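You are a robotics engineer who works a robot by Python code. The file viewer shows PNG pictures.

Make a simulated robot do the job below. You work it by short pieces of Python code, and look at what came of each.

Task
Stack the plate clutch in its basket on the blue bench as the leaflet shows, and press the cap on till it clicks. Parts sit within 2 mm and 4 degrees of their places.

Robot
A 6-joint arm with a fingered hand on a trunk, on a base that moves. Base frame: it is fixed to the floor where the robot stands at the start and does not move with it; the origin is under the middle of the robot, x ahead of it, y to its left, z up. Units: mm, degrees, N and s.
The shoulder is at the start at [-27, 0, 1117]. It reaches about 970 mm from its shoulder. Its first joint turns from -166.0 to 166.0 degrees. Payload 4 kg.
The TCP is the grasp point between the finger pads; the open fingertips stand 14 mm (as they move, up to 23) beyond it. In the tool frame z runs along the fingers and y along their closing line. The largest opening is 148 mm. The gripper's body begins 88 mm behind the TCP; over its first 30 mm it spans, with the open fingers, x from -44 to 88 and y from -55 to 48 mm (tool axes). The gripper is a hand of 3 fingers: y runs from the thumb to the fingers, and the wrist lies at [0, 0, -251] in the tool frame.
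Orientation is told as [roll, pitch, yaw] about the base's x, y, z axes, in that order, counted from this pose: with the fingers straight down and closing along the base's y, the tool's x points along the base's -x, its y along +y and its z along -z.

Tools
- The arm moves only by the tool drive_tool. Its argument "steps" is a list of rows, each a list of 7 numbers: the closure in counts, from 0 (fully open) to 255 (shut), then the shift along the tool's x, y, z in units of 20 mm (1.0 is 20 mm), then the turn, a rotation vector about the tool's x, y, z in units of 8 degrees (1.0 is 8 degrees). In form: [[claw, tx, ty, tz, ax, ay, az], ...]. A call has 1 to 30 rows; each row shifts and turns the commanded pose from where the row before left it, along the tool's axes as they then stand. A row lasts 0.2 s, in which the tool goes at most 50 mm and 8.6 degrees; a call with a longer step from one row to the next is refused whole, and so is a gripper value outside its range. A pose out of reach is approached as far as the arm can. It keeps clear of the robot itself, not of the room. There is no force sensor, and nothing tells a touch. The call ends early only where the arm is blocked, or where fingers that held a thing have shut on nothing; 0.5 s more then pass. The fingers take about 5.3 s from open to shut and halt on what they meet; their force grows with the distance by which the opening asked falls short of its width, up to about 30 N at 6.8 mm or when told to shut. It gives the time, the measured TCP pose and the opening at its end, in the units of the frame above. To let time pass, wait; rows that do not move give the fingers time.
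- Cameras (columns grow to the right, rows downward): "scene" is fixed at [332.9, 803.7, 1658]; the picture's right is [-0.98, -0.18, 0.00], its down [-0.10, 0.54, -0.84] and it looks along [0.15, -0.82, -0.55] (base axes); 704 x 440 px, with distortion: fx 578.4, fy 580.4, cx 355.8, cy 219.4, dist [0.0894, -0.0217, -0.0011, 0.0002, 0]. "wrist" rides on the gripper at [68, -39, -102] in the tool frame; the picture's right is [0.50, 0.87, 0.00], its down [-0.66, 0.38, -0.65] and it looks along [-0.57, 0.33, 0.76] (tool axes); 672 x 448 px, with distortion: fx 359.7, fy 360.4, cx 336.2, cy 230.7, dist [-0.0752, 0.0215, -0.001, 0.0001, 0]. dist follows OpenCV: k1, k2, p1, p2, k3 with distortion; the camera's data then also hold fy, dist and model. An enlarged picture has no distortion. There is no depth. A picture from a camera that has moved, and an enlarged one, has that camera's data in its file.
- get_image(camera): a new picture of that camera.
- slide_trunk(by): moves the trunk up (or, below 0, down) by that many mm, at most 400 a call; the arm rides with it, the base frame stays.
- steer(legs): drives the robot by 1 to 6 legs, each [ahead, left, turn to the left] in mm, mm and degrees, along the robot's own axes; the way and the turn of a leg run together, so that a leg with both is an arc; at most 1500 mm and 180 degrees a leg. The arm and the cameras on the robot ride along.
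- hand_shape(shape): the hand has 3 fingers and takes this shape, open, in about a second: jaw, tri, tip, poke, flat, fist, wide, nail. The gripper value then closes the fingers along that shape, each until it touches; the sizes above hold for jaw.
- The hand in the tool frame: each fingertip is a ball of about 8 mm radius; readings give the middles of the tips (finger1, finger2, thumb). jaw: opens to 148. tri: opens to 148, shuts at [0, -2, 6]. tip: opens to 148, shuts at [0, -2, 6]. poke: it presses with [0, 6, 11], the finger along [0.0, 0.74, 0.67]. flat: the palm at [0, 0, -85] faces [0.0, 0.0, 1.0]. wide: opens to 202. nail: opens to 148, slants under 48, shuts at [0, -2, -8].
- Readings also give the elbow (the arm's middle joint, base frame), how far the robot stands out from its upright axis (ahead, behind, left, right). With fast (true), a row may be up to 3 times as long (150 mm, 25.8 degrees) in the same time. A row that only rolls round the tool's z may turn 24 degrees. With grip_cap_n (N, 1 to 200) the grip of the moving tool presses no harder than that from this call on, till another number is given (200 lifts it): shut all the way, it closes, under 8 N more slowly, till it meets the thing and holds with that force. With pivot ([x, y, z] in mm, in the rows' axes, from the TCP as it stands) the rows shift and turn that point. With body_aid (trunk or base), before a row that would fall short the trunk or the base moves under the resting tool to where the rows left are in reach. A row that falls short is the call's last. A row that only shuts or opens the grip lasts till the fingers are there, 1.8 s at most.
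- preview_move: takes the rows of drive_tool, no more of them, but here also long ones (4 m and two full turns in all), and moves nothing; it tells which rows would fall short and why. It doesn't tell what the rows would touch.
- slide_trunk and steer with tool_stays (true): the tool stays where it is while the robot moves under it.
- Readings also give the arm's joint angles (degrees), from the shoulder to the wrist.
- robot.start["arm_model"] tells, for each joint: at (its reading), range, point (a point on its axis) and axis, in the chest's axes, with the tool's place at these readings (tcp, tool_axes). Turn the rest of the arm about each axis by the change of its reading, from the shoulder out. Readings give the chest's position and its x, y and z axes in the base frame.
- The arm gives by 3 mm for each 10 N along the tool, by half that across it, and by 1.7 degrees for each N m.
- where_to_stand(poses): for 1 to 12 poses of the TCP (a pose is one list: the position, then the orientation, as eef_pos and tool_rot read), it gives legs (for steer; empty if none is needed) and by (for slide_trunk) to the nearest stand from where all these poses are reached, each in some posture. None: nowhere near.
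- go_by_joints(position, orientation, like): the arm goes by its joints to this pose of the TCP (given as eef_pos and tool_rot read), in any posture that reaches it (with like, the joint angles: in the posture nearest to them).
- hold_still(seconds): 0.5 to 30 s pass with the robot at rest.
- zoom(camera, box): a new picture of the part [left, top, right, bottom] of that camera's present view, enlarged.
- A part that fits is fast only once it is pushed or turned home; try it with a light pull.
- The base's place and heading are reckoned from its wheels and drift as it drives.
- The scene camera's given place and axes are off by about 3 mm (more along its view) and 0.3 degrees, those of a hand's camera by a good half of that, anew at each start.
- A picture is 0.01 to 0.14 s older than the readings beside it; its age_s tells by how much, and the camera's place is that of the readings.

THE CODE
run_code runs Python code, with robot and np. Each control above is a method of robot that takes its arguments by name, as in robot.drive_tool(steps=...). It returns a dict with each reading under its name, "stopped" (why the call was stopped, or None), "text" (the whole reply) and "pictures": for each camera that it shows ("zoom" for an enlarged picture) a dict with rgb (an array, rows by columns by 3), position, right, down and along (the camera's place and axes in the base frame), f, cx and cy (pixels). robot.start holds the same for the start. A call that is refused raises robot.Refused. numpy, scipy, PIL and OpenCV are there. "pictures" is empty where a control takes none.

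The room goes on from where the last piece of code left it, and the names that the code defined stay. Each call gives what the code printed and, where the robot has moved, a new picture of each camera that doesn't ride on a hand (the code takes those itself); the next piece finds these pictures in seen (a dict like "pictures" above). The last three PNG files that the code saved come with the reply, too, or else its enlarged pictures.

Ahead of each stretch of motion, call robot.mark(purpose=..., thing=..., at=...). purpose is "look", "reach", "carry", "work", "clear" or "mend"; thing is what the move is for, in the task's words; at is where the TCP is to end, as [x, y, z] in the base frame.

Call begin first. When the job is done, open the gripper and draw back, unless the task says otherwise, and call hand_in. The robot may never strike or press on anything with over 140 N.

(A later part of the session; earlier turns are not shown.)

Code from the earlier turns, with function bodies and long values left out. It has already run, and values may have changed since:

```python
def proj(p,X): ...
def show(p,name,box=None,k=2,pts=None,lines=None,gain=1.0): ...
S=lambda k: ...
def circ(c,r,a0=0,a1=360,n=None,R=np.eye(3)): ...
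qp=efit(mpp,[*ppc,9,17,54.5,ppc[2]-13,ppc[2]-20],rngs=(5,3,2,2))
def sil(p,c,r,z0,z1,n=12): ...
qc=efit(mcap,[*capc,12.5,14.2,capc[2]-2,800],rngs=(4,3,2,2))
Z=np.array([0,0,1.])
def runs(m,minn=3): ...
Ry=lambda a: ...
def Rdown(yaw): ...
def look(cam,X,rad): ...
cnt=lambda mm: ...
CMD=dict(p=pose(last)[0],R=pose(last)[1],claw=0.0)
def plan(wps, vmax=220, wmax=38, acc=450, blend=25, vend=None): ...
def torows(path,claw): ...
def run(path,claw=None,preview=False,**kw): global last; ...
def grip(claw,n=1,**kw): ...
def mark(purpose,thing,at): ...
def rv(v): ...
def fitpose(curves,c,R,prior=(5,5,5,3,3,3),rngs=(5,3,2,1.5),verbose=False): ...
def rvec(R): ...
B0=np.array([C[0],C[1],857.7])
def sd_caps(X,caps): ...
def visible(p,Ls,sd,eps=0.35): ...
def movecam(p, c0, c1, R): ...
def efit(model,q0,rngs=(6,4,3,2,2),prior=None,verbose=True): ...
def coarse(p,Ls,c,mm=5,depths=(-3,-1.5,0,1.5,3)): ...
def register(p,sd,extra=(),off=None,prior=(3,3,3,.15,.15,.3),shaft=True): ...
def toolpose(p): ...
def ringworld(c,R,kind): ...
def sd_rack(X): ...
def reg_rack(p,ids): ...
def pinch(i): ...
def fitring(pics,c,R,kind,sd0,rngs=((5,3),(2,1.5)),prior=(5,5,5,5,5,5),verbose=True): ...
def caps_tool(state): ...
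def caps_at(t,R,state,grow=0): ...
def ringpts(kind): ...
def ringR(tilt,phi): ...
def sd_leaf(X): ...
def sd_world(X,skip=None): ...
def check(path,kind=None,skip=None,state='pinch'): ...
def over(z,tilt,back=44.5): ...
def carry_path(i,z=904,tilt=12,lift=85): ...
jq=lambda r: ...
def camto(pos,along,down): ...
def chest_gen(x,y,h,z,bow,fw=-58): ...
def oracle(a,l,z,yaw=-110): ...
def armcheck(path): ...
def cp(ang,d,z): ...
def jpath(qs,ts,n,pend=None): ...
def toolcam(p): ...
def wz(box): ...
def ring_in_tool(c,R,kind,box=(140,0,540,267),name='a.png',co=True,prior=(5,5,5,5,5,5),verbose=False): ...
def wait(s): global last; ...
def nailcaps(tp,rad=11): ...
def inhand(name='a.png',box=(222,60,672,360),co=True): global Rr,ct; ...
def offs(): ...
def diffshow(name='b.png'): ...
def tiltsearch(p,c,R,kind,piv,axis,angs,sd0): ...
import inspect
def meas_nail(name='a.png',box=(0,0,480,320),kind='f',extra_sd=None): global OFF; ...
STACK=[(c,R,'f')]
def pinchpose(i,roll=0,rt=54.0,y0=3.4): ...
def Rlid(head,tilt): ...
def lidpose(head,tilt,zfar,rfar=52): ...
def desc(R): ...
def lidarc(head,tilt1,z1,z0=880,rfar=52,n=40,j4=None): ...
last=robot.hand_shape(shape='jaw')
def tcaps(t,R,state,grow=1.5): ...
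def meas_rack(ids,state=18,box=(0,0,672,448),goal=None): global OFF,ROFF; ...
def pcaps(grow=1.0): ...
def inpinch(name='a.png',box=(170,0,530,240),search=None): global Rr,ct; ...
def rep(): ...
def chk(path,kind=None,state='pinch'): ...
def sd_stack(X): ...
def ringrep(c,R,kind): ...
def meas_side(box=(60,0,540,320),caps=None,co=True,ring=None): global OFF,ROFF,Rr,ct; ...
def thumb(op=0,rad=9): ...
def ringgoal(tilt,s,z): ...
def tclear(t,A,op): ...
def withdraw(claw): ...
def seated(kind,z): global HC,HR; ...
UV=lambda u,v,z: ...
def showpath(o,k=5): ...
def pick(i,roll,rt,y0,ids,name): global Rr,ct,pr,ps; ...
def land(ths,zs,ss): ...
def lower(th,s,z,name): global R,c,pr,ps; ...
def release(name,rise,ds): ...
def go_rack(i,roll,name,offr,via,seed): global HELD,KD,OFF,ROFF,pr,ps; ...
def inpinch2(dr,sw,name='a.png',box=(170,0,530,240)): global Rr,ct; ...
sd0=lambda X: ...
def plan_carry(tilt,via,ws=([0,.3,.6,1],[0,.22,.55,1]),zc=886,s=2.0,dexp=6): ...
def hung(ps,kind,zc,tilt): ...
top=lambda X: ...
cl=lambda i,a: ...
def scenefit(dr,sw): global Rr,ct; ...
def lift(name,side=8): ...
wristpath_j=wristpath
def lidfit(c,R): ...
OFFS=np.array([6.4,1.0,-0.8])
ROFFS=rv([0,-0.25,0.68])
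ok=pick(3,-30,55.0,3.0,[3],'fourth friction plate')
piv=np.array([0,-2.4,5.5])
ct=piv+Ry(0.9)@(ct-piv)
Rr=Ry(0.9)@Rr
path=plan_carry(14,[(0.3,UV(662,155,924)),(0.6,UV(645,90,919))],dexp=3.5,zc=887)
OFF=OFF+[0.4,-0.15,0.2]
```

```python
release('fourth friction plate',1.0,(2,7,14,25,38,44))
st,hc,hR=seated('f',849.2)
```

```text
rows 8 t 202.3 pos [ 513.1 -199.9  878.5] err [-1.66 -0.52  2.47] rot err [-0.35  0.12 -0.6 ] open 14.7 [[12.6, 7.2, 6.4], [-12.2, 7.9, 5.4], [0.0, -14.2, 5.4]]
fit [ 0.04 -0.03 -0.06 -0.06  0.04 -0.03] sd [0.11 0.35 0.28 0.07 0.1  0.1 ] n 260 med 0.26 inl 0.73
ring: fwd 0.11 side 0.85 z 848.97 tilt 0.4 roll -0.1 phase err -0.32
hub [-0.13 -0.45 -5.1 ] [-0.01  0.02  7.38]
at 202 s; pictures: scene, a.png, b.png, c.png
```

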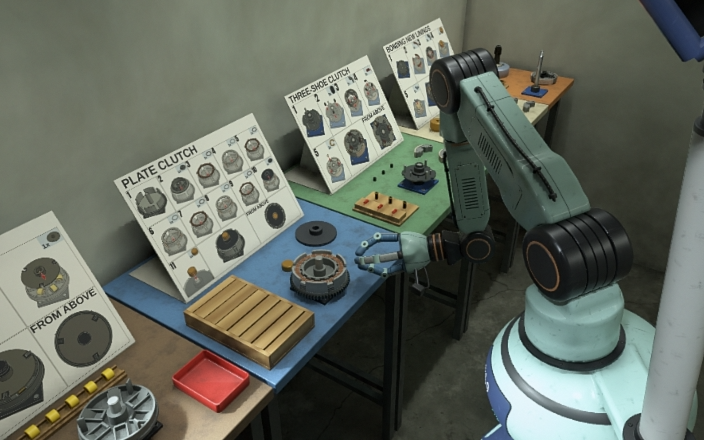

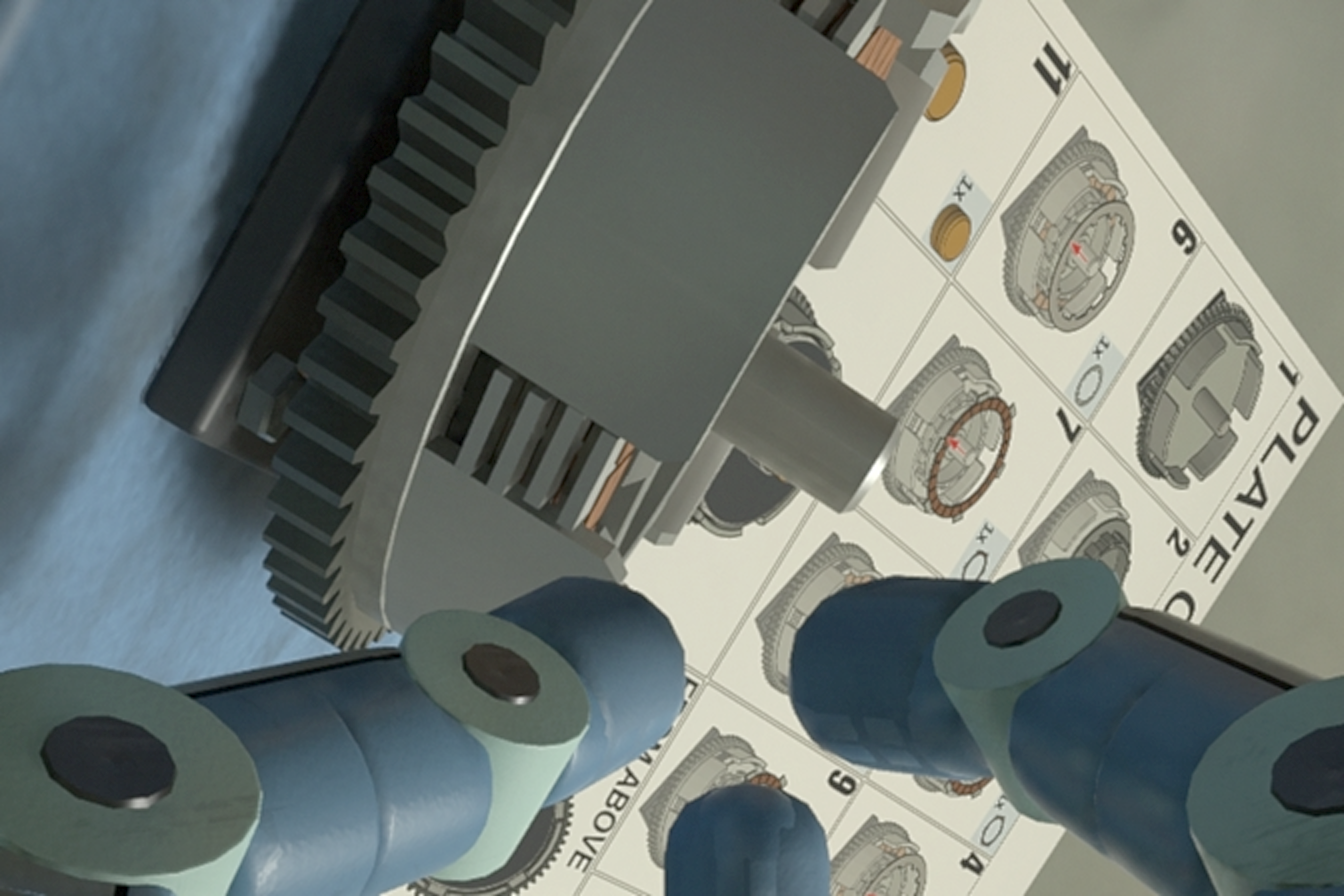

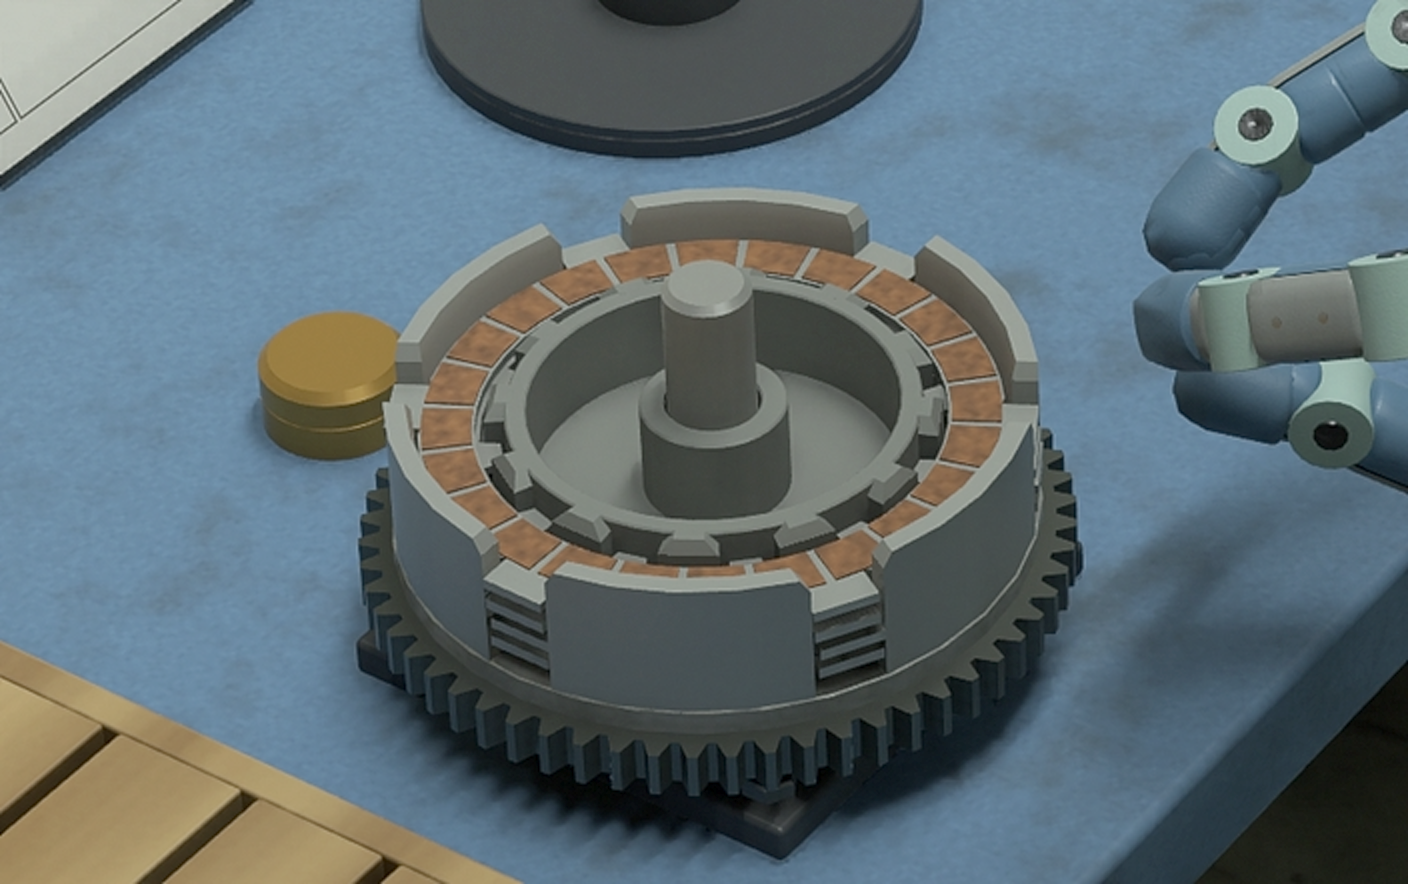

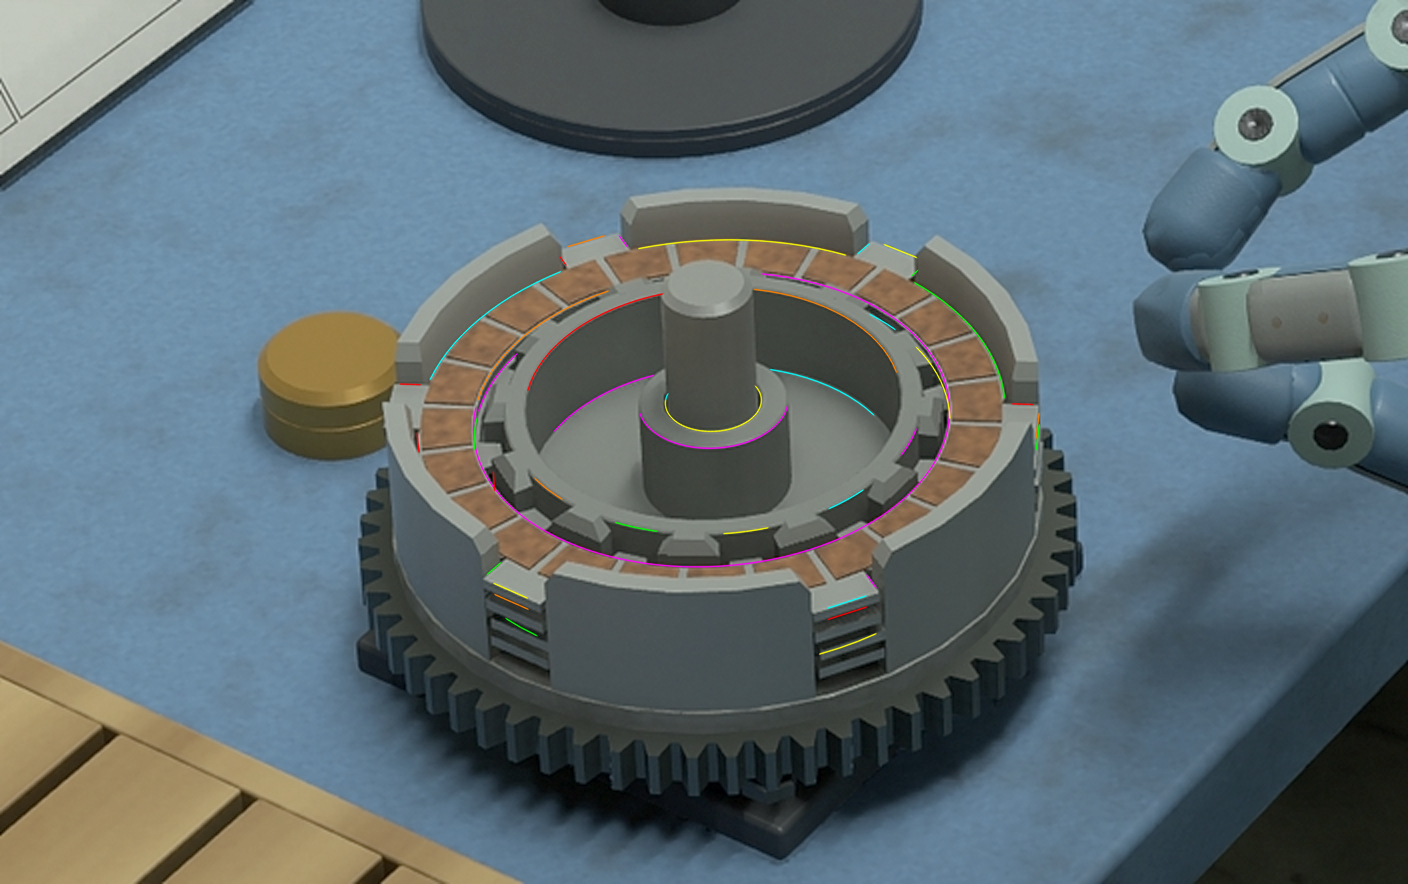

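```python
STACK.append(st);print(qp,qc);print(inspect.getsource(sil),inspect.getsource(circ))
PC=np.array([663.0,-384.1,821.2]);CC=np.array([694.6,-236.3,815.3])
def sd_cyl(Y,r0,r1,z0,z1):
    r=np.hypot(Y[...,0],Y[...,1]);return np.maximum.reduce([r-r1,r0-r,Y[...,2]-z1,z0-Y[...,2]])
def sd_pp(X,c,R): Y=(X-c)@R;return np.minimum(sd_cyl(Y,PD[0],PD[1],-21,0),sd_cyl(Y,PD[0],PD[2],-PD[4],-PD[3]))
PD=np.array([8.9,16.9,53.8,13,21.])
def ppcurves(c,R,D=None):
    D=PD if D is None else D;o=np.zeros(3)
    return [L@R.T+c for L in(circ(o,D[0],0,360,60),circ(o,D[1],0,360,90),circ(-D[3]*Z,D[1],0,360,90),circ(-D[3]*Z,D[2],0,360,240),circ(-D[4]*Z,D[2],0,360,240))]
pp=S(look('scene',PC-10*Z,45));cv=visible(pp,ppcurves(PC,np.eye(3)),lambda X:sd_pp(X,PC,np.eye(3)),.15);show(pp,'b.png',lines=[L for _,L in cv],gain=1.6)
HELD=None;AP=Rdown(-120);OFF=np.array([6.5,1.3,0.3]);hov=(PC+OFF+38*Z,rv([0.1,-0.3,0.45])@AP)
o=wristpath_j(hov,[49,60,54,7,58,-10],[(0.3,UV(590,-20,915)+OFF),(0.7,UV(700,-75,915)+OFF)]);showpath(o)
path=plan([a[:2] for a in o],vmax=200,wmax=36,blend=4);chk(path,None,46);print(robot.preview_move(steps=torows(path+[(hov[0]-38*Z,hov[1])],cnt(48)))['text'])
```

```text
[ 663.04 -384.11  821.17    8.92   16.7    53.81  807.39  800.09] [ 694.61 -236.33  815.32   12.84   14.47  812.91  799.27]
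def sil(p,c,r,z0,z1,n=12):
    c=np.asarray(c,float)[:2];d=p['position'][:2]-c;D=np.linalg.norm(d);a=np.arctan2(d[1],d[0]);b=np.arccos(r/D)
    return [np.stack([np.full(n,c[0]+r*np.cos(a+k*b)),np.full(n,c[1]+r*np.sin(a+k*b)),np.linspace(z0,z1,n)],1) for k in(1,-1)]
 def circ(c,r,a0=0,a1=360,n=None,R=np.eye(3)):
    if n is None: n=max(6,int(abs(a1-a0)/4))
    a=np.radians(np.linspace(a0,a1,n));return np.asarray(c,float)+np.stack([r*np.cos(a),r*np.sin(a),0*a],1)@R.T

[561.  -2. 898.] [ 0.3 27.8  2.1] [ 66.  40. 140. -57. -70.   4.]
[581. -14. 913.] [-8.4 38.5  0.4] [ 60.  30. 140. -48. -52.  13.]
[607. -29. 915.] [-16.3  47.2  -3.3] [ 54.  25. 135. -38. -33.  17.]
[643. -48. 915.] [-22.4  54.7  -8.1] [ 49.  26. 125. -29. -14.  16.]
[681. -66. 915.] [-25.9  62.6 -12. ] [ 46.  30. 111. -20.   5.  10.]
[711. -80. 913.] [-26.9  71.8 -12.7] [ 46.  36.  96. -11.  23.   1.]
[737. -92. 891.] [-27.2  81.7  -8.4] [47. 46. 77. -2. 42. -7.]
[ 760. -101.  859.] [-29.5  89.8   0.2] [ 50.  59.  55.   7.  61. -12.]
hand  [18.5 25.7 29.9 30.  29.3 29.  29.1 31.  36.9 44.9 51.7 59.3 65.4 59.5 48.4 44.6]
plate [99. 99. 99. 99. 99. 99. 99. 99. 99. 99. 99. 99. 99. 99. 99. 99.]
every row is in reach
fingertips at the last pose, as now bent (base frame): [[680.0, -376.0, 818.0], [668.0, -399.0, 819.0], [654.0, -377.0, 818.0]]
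at 202 s; pictures: scene, b.png
```

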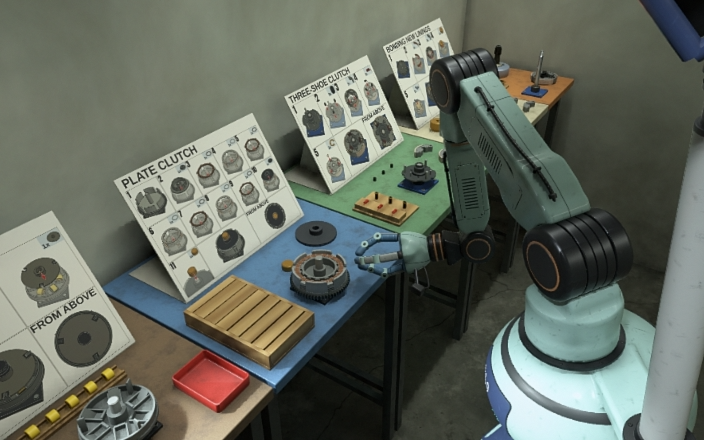

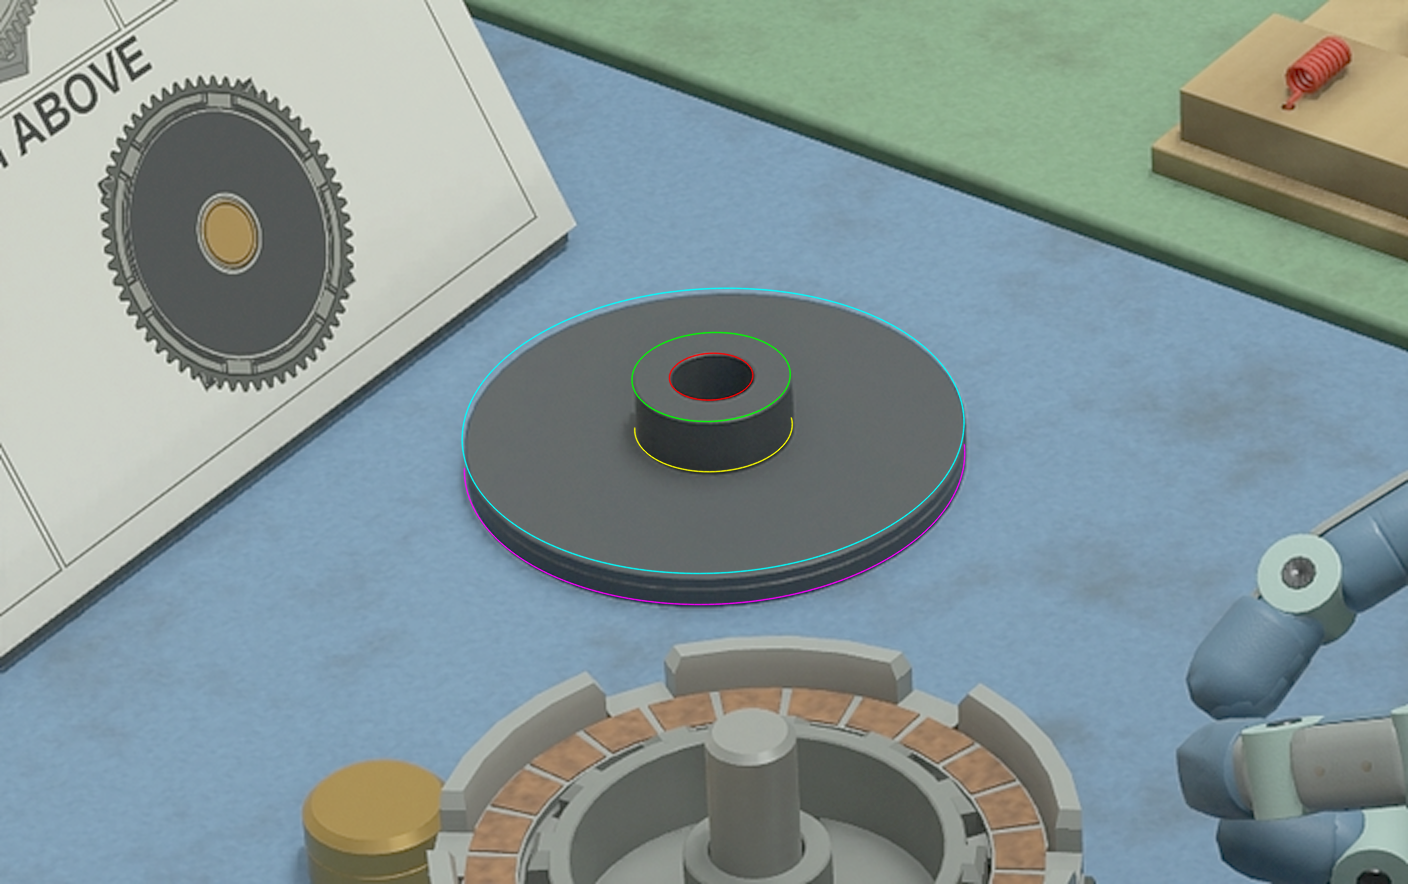

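```python
mark('reach','pressure plate',PC+OFF+2.3*Z);run(path,lambda i,a:cnt(14) if i<1 else cnt(48));print(last['joint angles'])
ROFF=rv([0.1,-0.3,0.45])
def ppcurves(c,R,D=None):
    D=PD if D is None else D;o=np.zeros(3)
    return [L@R.T+c for L in(circ(o,D[0],0,360,60),circ(o,D[1],0,360,90),circ(-D[3]*Z,D[1],0,360,90),circ(-D[3]*Z,D[2]-0.8,0,360,200),circ(-D[4]*Z,D[2],0,360,120))]
def reg_obj(curves,sd_obj,c0,box=(130,20,550,300),op=None):
    global OFF,ROFF
    pw=robot.zoom(camera='wrist',box=list(map(float,box)))['pictures']['zoom'];tp,tR=toolpose(pw);op=last['opening'] if op is None else op
    p=movecam(pw,c0,c0+OFF+tp-CMD['p'],np.eye(3))
    for it,rg in enumerate((None,(4,3),(2,1.5))):
        caps=tcaps(*toolpose(p),op);sd_=lambda X:np.minimum(sd_obj(X),sd_caps(X,caps));cv=visible(p,curves,sd_,.15)
        if rg is None: p=movecam(p,c0,c0+coarse(p,[L for _,L in cv],c0,6),np.eye(3));continue
        c,R=fitpose(cv,c0,np.eye(3),prior=(3,3,3,.15,.15,.1),rngs=rg,verbose=rg[-1]<2);p=movecam(p,c0,c,R)
    tp,tR=toolpose(p);OFF=CMD['p']-tp;ROFF=CMD['R']@tR.T;print('OFF',OFF,'ROFF',rvec(ROFF),'obj in tool',(c0-tp)@tR)
    show(p,'a.png',lines=[L for _,L in cv],gain=1.5)
    ps=S(look('scene',tp+10*tR[:,2],60));show(ps,'b.png',gain=1.4,pts=proj(ps,np.array(last['fingertips'])@tR.T+tp))
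    return p,ps
pr,ps=reg_obj(ppcurves(PC,np.eye(3)),lambda X:sd_pp(X,PC,np.eye(3)),PC)
```

```text
rows 16 t 206.0 pos [ 668.7 -383.3  863. ] err [-0.8 -0.5  3.5] rot err [-0.34  0.09 -0.25] open 48.6 [[27.7, 16.3, 6.1], [-27.3, 16.3, 5.8], [0.5, -32.4, 6.5]]
[50.1, 58.9, 0.0, 54.7, 6.8, 61.1, -11.8]
fit [ 0.   -0.06  0.04  0.19 -0.02 -0.  ] sd [0.04 0.05 0.1  0.08 0.09 0.1 ] n 311 med 0.25 inl 0.86
OFF [ 7.16  2.01 -1.49] ROFF [ 1.21 -0.21  0.21] obj in tool [ 1.59 -0.21 39.77]
at 206 s; pictures: scene, a.png, b.png
```

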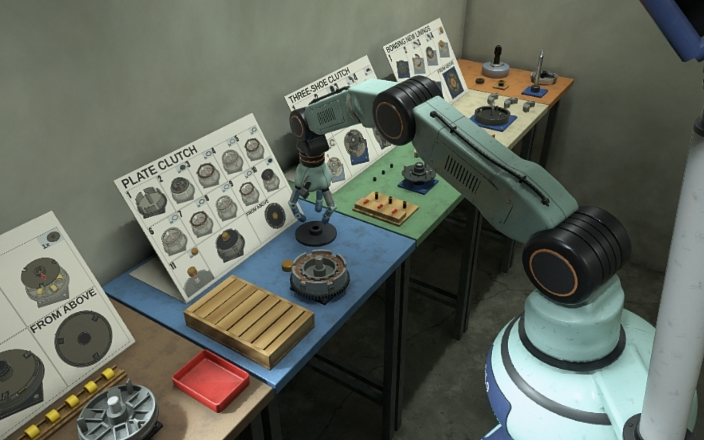

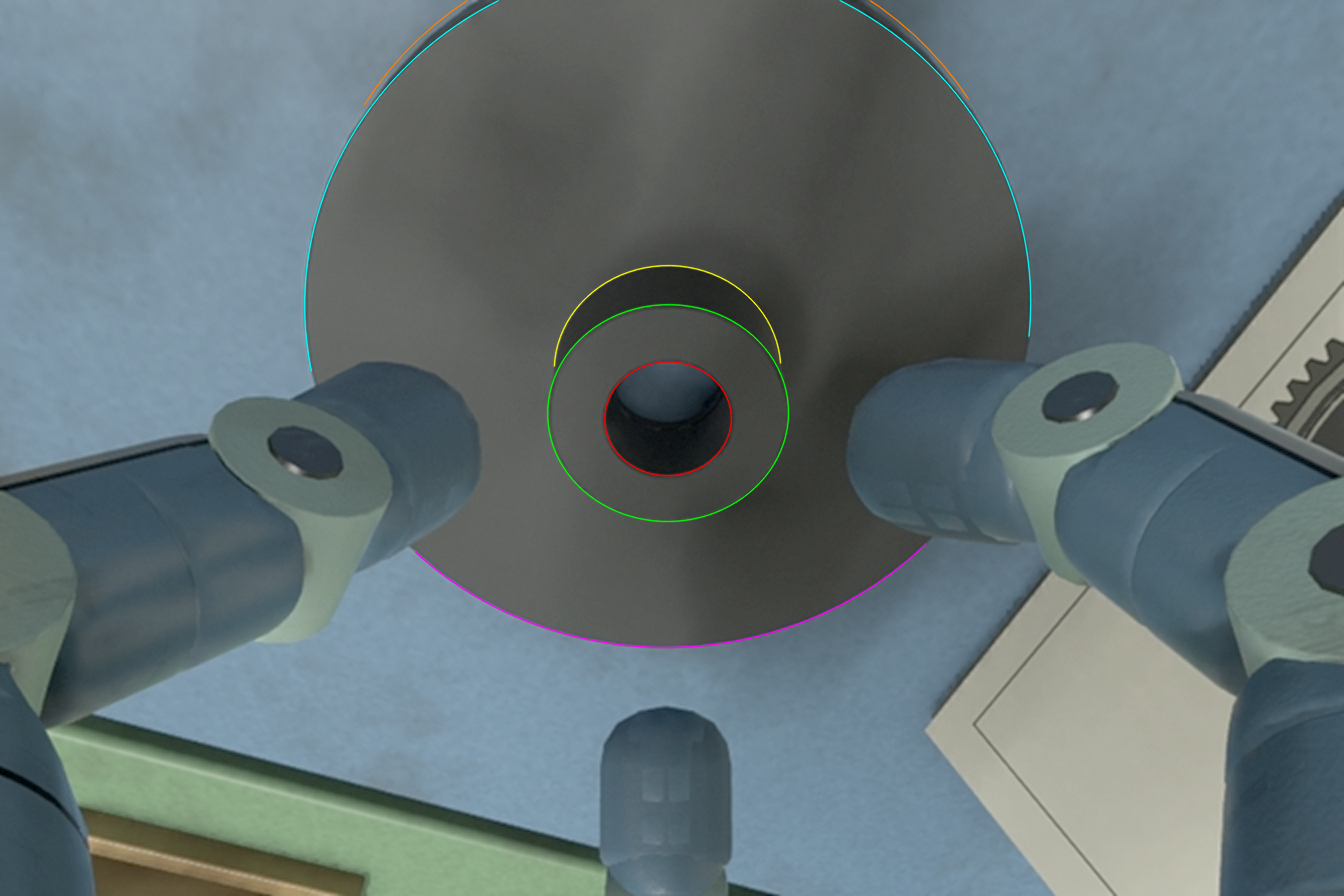

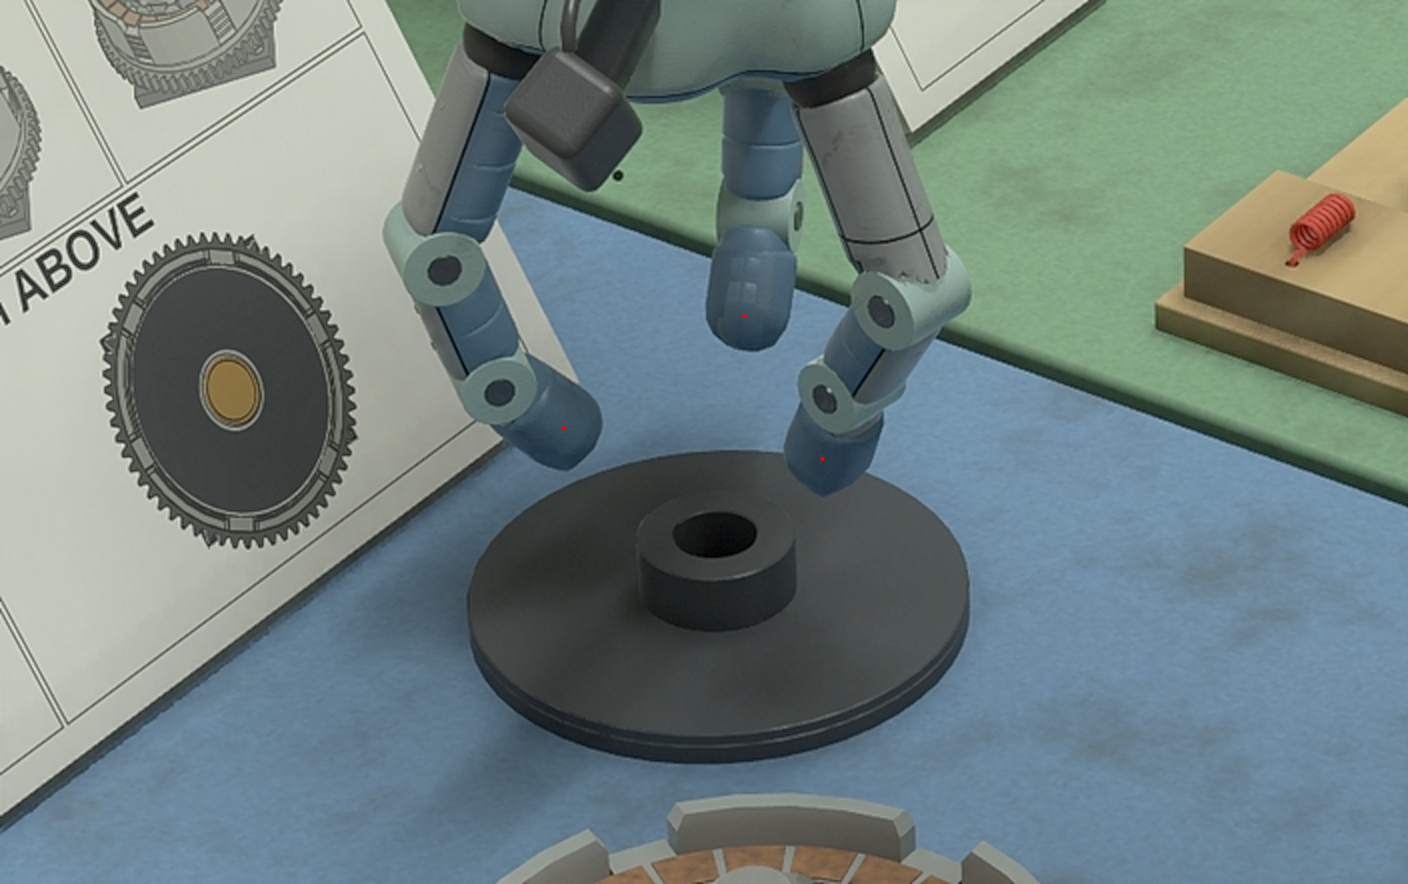

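```python
g=CMD['p']+CMD['R']@np.array([1.5,-0.2,37.8])
mark('reach','pressure plate',g)
run(plan([(g+15*Z,CMD['R']),(g,CMD['R'],30)],vmax=60,blend=5),cnt(43))
pr,ps=reg_obj(ppcurves(PC,np.eye(3)),lambda X:sd_pp(X,PC,np.eye(3)),PC,box=(80,0,600,346))
tp,tR=toolpose(pr);ct=(PC-tp)@tR
if np.hypot(*ct[:2])<1.6 and 0.8<ct[2]<2.9:
    grip(255,2,grip_cap_n=15)
    pw=wz((80,0,600,346));show(pw,'a.png',gain=1.5);ps=S(look('scene',PC,50));show(ps,'b.png',gain=1.5)
```

```text
rows 5 t 207.2 pos [ 668.1 -382.3  825.9] err [-2.16 -0.97  4.19] rot err [-0.34  0.09 -0.25] open 41.1 [[25.0, 14.7, 5.3], [-24.9, 15.1, 5.9], [0.1, -30.3, 6.3]]
fit [ 0.02  0.05  0.14  0.21  0.02 -0.  ] sd [0.04 0.04 0.08 0.08 0.08 0.1 ] n 334 med 0.24 inl 0.87
OFF [ 7.55  2.72 -1.83] ROFF [ 1.23 -0.07  0.22] obj in tool [0.13 0.25 2.34]
rows 2 t 208.5 pos [ 668.  -382.3  825.5] err [-2.26 -0.97  3.79] rot err [-0.34  0.09 -0.25] open 27.3 [[19.9, 10.9, 6.3], [-19.1, 11.9, 5.0], [-0.5, -21.3, 6.3]]
at 209 s; pictures: scene, a.png, b.png
```

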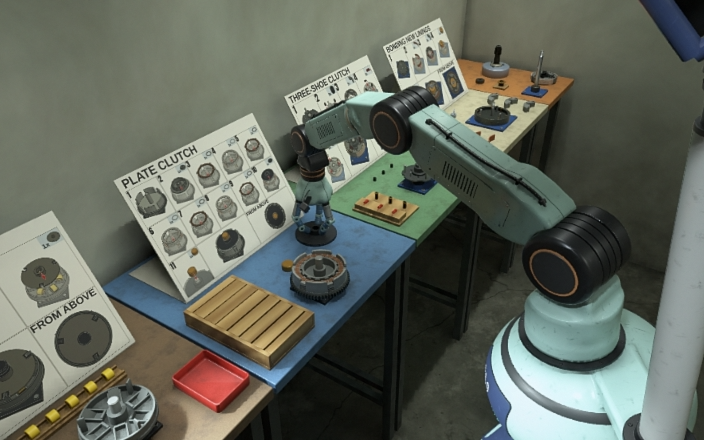

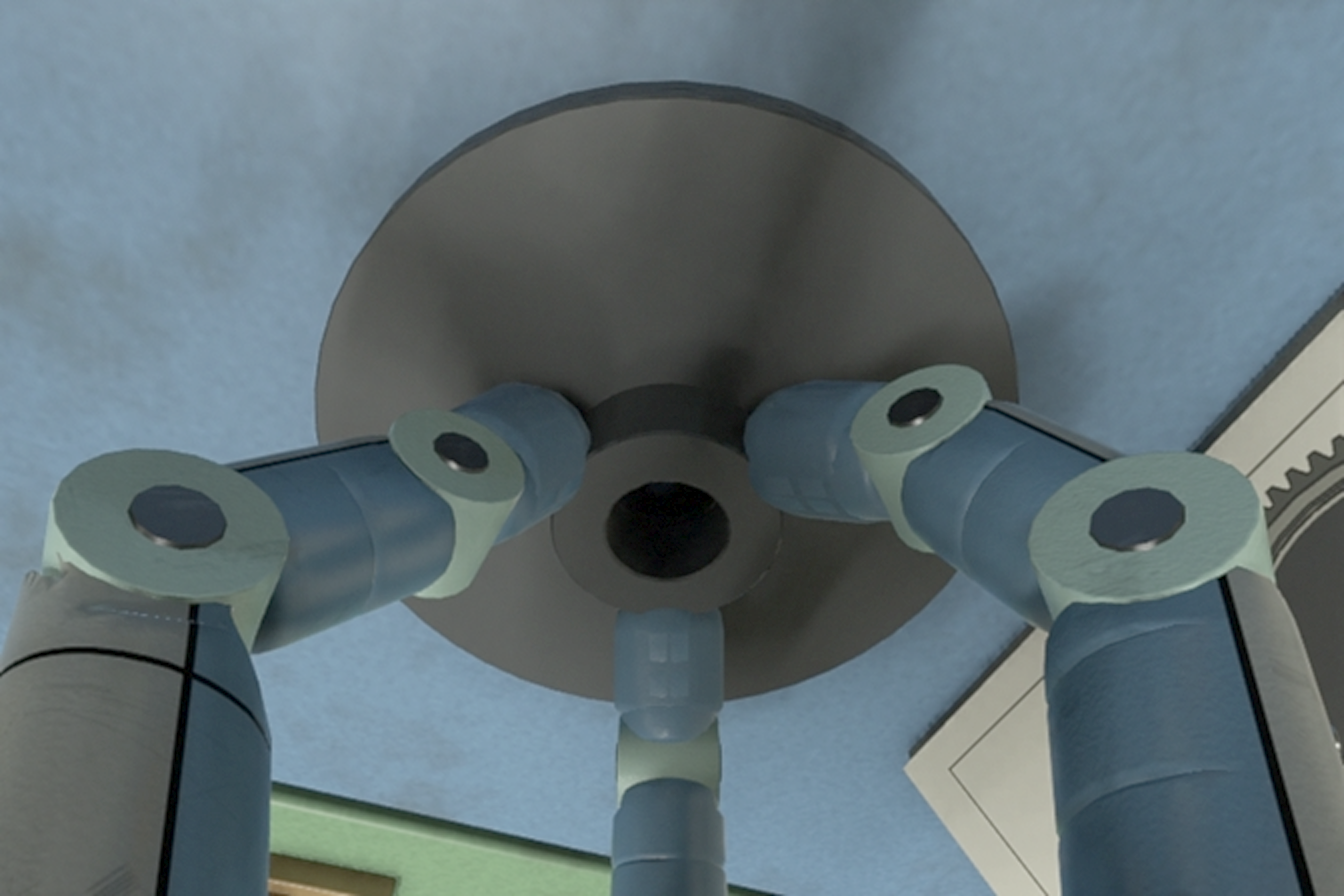

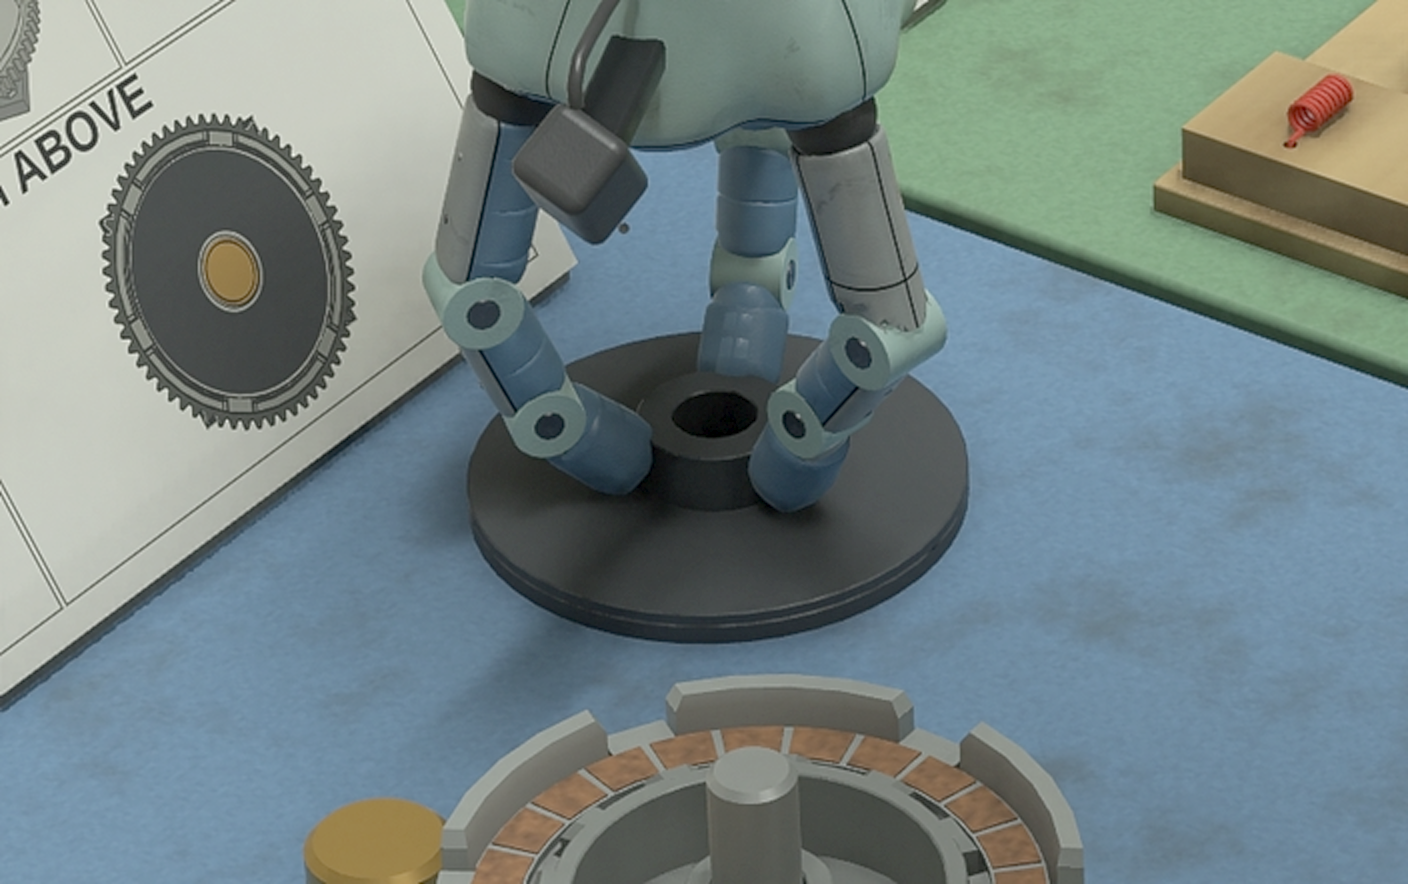

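```python
RF=np.diag([1.,-1,-1]);Rr=RF.copy()
def inchuck(curves,sd_obj,box=(80,0,600,346),prior=(2,2,2,3,3,.01)):
    global ct,Rr
    p=wz(box);caps=[(a,b,r+1.5) for a,b,r in caps_tool(last['opening'])]
    for rg in((5,3),(2,1.5)):
        cv=visible(p,curves(ct,Rr),lambda X:np.minimum(sd_obj(X,ct,Rr),sd_caps(X,caps)),.15);ct,Rr=fitpose(cv,ct,Rr,prior=prior,rngs=rg,verbose=rg[-1]<2)
    print('in tool',ct,'tilt',-57.3*Rr[:2,2]);show(p,'a.png',lines=[L for _,L in cv],gain=1.5)
inchuck(ppcurves,sd_pp);ct0,Rr0=ct.copy(),Rr.copy();R_level=CMD['R'].copy()
OFFB=np.array([7.0,2.2,0.0]);goal=np.r_[B0[:2],880.8+21+2.3+9]+OFFB
mark('carry','pressure plate',goal)
run(plan([(CMD['p']+12*Z,CMD['R'])],vmax=30))
inchuck(ppcurves,sd_pp)
if ct[2]-ct0[2]<1.0 and np.linalg.norm(Rr[:2,2]-Rr0[:2,2])<0.03:
    a=CMD['p'];d=goal-a;w1=a+0.12*d;w1[2]=900;w2=a+0.55*d;w2[2]=922
    path=plan([(w1,CMD['R']),(w2,CMD['R']),(goal,CMD['R'])],vmax=130,acc=250,blend=30)
    rim=np.vstack([circ(-23.3*Z,r_) for r_ in range(10,56,4)]);print([round(sd_stack(rim+a_-OFFB).min()) for a_,_ in path])
    assert min(sd_stack(rim+a_-OFFB).min() for a_,_ in path)>6
    run(path);inchuck(ppcurves,sd_pp)
    ps=S(look('scene',B0+22*Z,60));show(ps,'b.png',gain=1.5)
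```

```text
fit [ 0.03 -0.   -0.05  0.04  0.04  0.  ] sd [0.04 0.04 0.08 0.11 0.1  0.01] n 267 med 0.24 inl 0.91
in tool [-0.13  0.31  1.59] tilt [ 1.21 -0.84]
rows 3 t 209.4 pos [ 668.6 -383.1  837. ] err [-1.66 -1.77  3.29] rot err [-0.47  0.05 -0.15] open 27.3 [[18.4, 10.8, 6.1], [-19.1, 11.9, 5.0], [-0.5, -21.3, 6.3]]
fit [ 0.03 -0.01 -0.05  0.03  0.04 -0.  ] sd [0.04 0.04 0.08 0.11 0.11 0.01] n 266 med 0.24 inl 0.89
in tool [-0.17  0.27  1.57] tilt [ 1.39 -0.73]
[76, 71, 64, 53, 37, 30, 35, 27, 15, 13, 11, 9, 9]
rows 13 t 212.3 pos [ 610.2 -186.1  915.3] err [-1.   -0.14  2.2 ] rot err [-0.16 -0.01 -0.25] open 27.4 [[18.4, 10.8, 6.1], [-19.1, 11.9, 5.0], [-0.5, -21.3, 6.3]]
fit [ 0.01  0.01  0.05  0.01 -0.06 -0.  ] sd [0.04 0.05 0.08 0.11 0.11 0.01] n 297 med 0.26 inl 0.76
in tool [-0.29  0.23  1.66] tilt [ 1.44 -0.58]
at 212 s; pictures: scene, a.png, b.png
```

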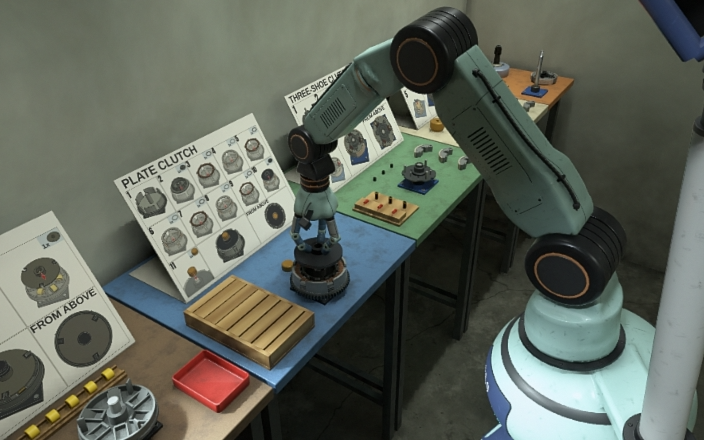

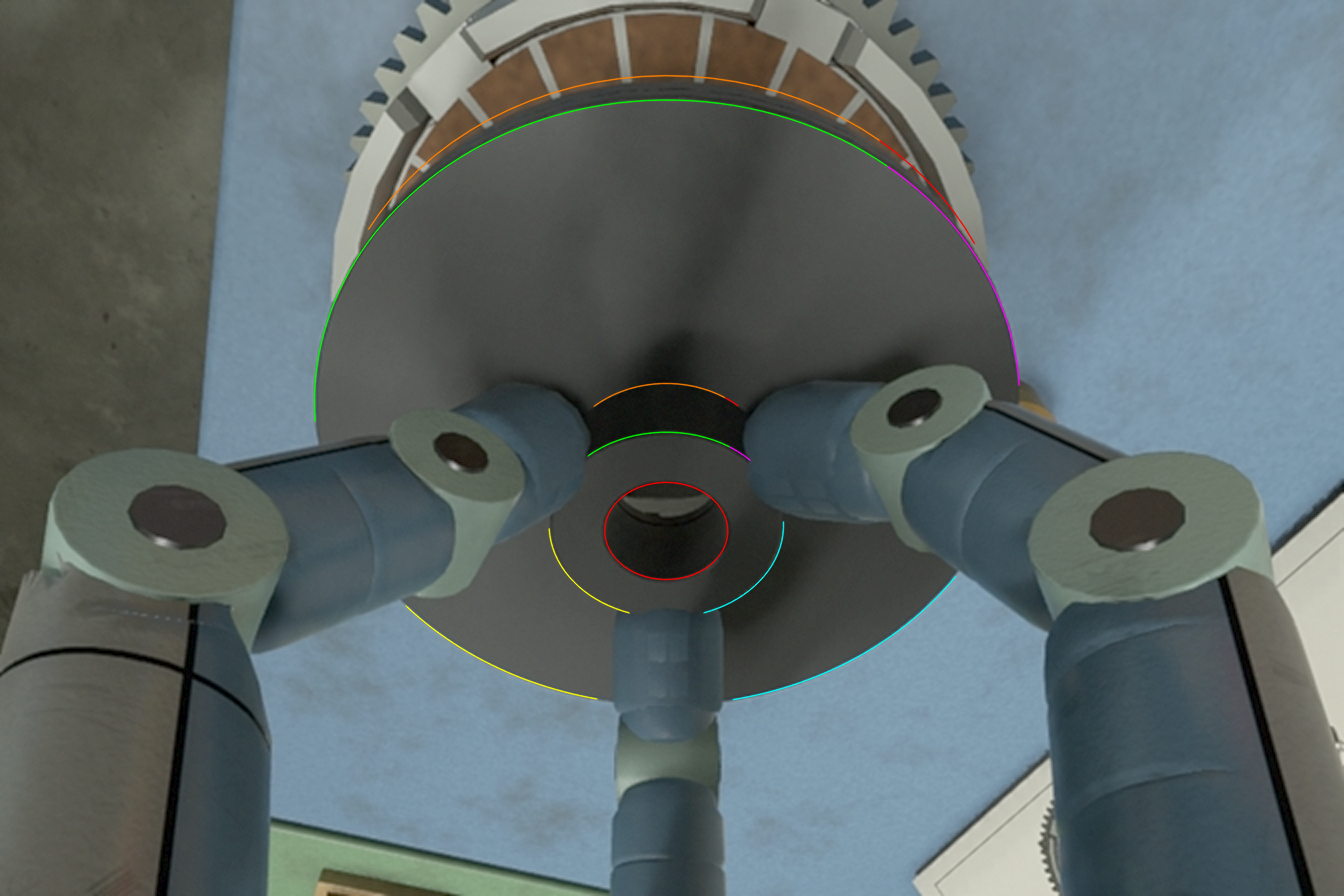

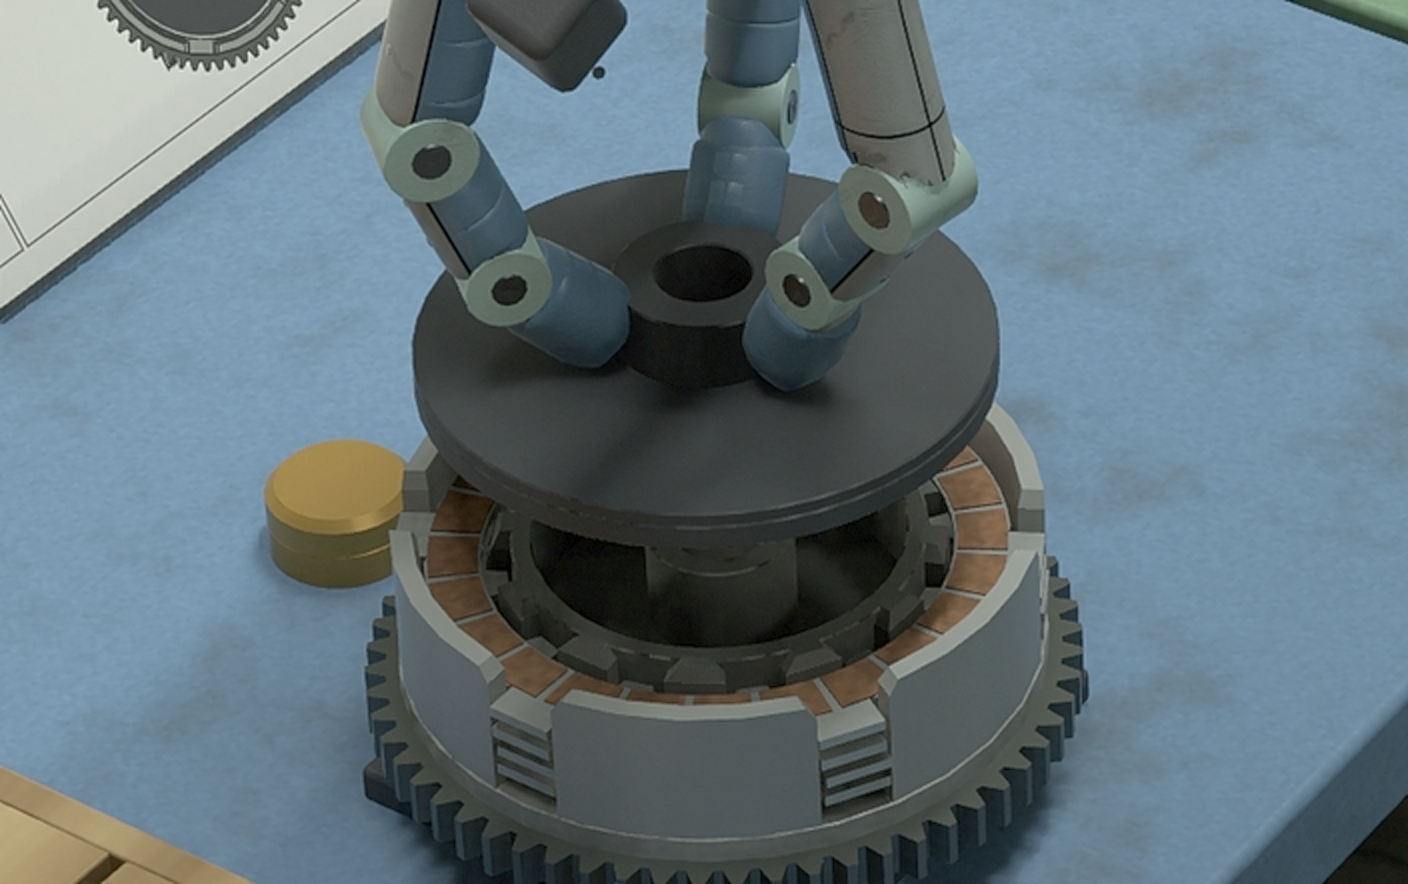

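```python
PD=np.array([8.9,16.8,53.8,13,20.6,52.9,53.2])
def ppcurves(c,R,D=None):
    D=PD if D is None else D;o=np.zeros(3)
    return [L@R.T+c for L in(circ(o,D[0],0,360,60),circ(o,D[1],0,360,90),circ(-D[3]*Z,D[1],0,360,90),circ(-D[3]*Z,D[5],0,360,200),circ(-D[4]*Z,D[6],0,360,120))]
def vismask(p,L,sd,eps=.15):
    s=np.r_[np.arange(1.5,30,0.7),np.arange(30,150,1.5)];d=p['position']-L;D=np.linalg.norm(d,axis=1,keepdims=True)
    return runs(sd(L[:,None]+np.minimum(s[None,:],D-5)[...,None]*(d/D)[:,None]).min(1)>-eps)
def sd_pp(X,c,R): Y=(X-c)@R;return np.minimum(sd_cyl(Y,PD[0],PD[1],-PD[4],0),sd_cyl(Y,PD[0],min(PD[5],PD[6]),-PD[4],-PD[3]))
def meas_pp(dims=False):
    global OFF,ROFF,ct,Rr,PD
    pw=robot.zoom(camera='wrist',box=[80.,0,600,346])['pictures']['zoom'];ps=S(look('scene',B0+18*Z,60));tp,tR=toolpose(pw)
    mk=lambda tp,tR:(lambda X,cw=tcaps(tp,tR,last['opening']):np.minimum(sd_caps(X,cw),sd_stack(X)))
    o=OFFB+tp-CMD['p'];sd0=mk(tp-o,tR);c=tp-o+tR@ct;R=tR@Rr
    pr,Ls=register(pw,lambda X:np.minimum(sd0(X),sd_pp(X,c,R)-1),extra=ringworld(*STACK[-1]),off=o,prior=(3,3,3,.1,.1,.3))
    tp2,tR2=toolpose(pr);OFF=CMD['p']-tp2;ROFF=CMD['R']@tR2.T;sd0=mk(tp2,tR2);c=tp2+tR2@ct;R=tR2@Rr;print('OFF',OFF,rvec(ROFF),'wrist only',c-B0,57.3*R[:2,2])
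    for it in range(2):
        sd_=lambda X:np.minimum(sd0(X),sd_pp(X,c,R));M=[(p,k,i,j) for p in(pr,ps) for k,L in enumerate(ppcurves(c,R)) for i,j in vismask(p,L,sd_)]
        def model(q):
            Ls_=ppcurves(c+q[:3],rv([q[3],q[4],0])@R,PD+q[5:]);return [(p,Ls_[k][i:j]) for p,k,i,j in M]
        q=efit(model,np.zeros(12),rngs=((5,3),(2,1.5))[it],prior=[5,5,5,3,3]+[1 if dims else 1e-3]*7,verbose=False);cv=model(q);c=c+q[:3];R=rv([q[3],q[4],0])@R;PD=PD+q[5:]
    print('both',c-B0,'tilt',57.3*R[:2,2],'bore mouth',(c-17*R[:,2]-B0),'dims',PD)
    c2,R2=fitpose([(p,L) for p,L in cv if p is ps],c,R,prior=(3,3,.01,3,3,.01),rngs=(3,2,1.5));print('scene only',c2-B0,57.3*R2[:2,2])
    ct=(c-tp2)@tR2;Rr=tR2.T@R;print('in tool',ct)
    show(pr,'a.png',lines=Ls+[L for p,L in cv if p is pr],gain=1.5);show(ps,'b.png',lines=[L for p,L in cv if p is ps],gain=1.5)
    return c,R
c,R=meas_pp(True)
```

```text
fit [-0.02  0.06  0.05  0.01  0.    0.03] sd [0.05 0.04 0.21 0.1  0.1  0.08] n 177 med 0.29 inl 0.75
OFF [ 6.61  2.98 -0.04] [0.13 0.09 0.46] wrist only [ 0.45 -1.15 53.78] [-0.61 -1.51]
both [ 0.85 -1.85 52.97] tilt [-0.33 -0.36] bore mouth [ 0.94 -1.74 35.97] dims [ 9.04 16.67 53.8  14.22 21.55 53.58 53.91]
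scene only [ 1.04 -1.85 52.97] [-0.32 -0.15]
in tool [-0.71  0.91  2.47]
at 212 s; pictures: a.png, b.png
```

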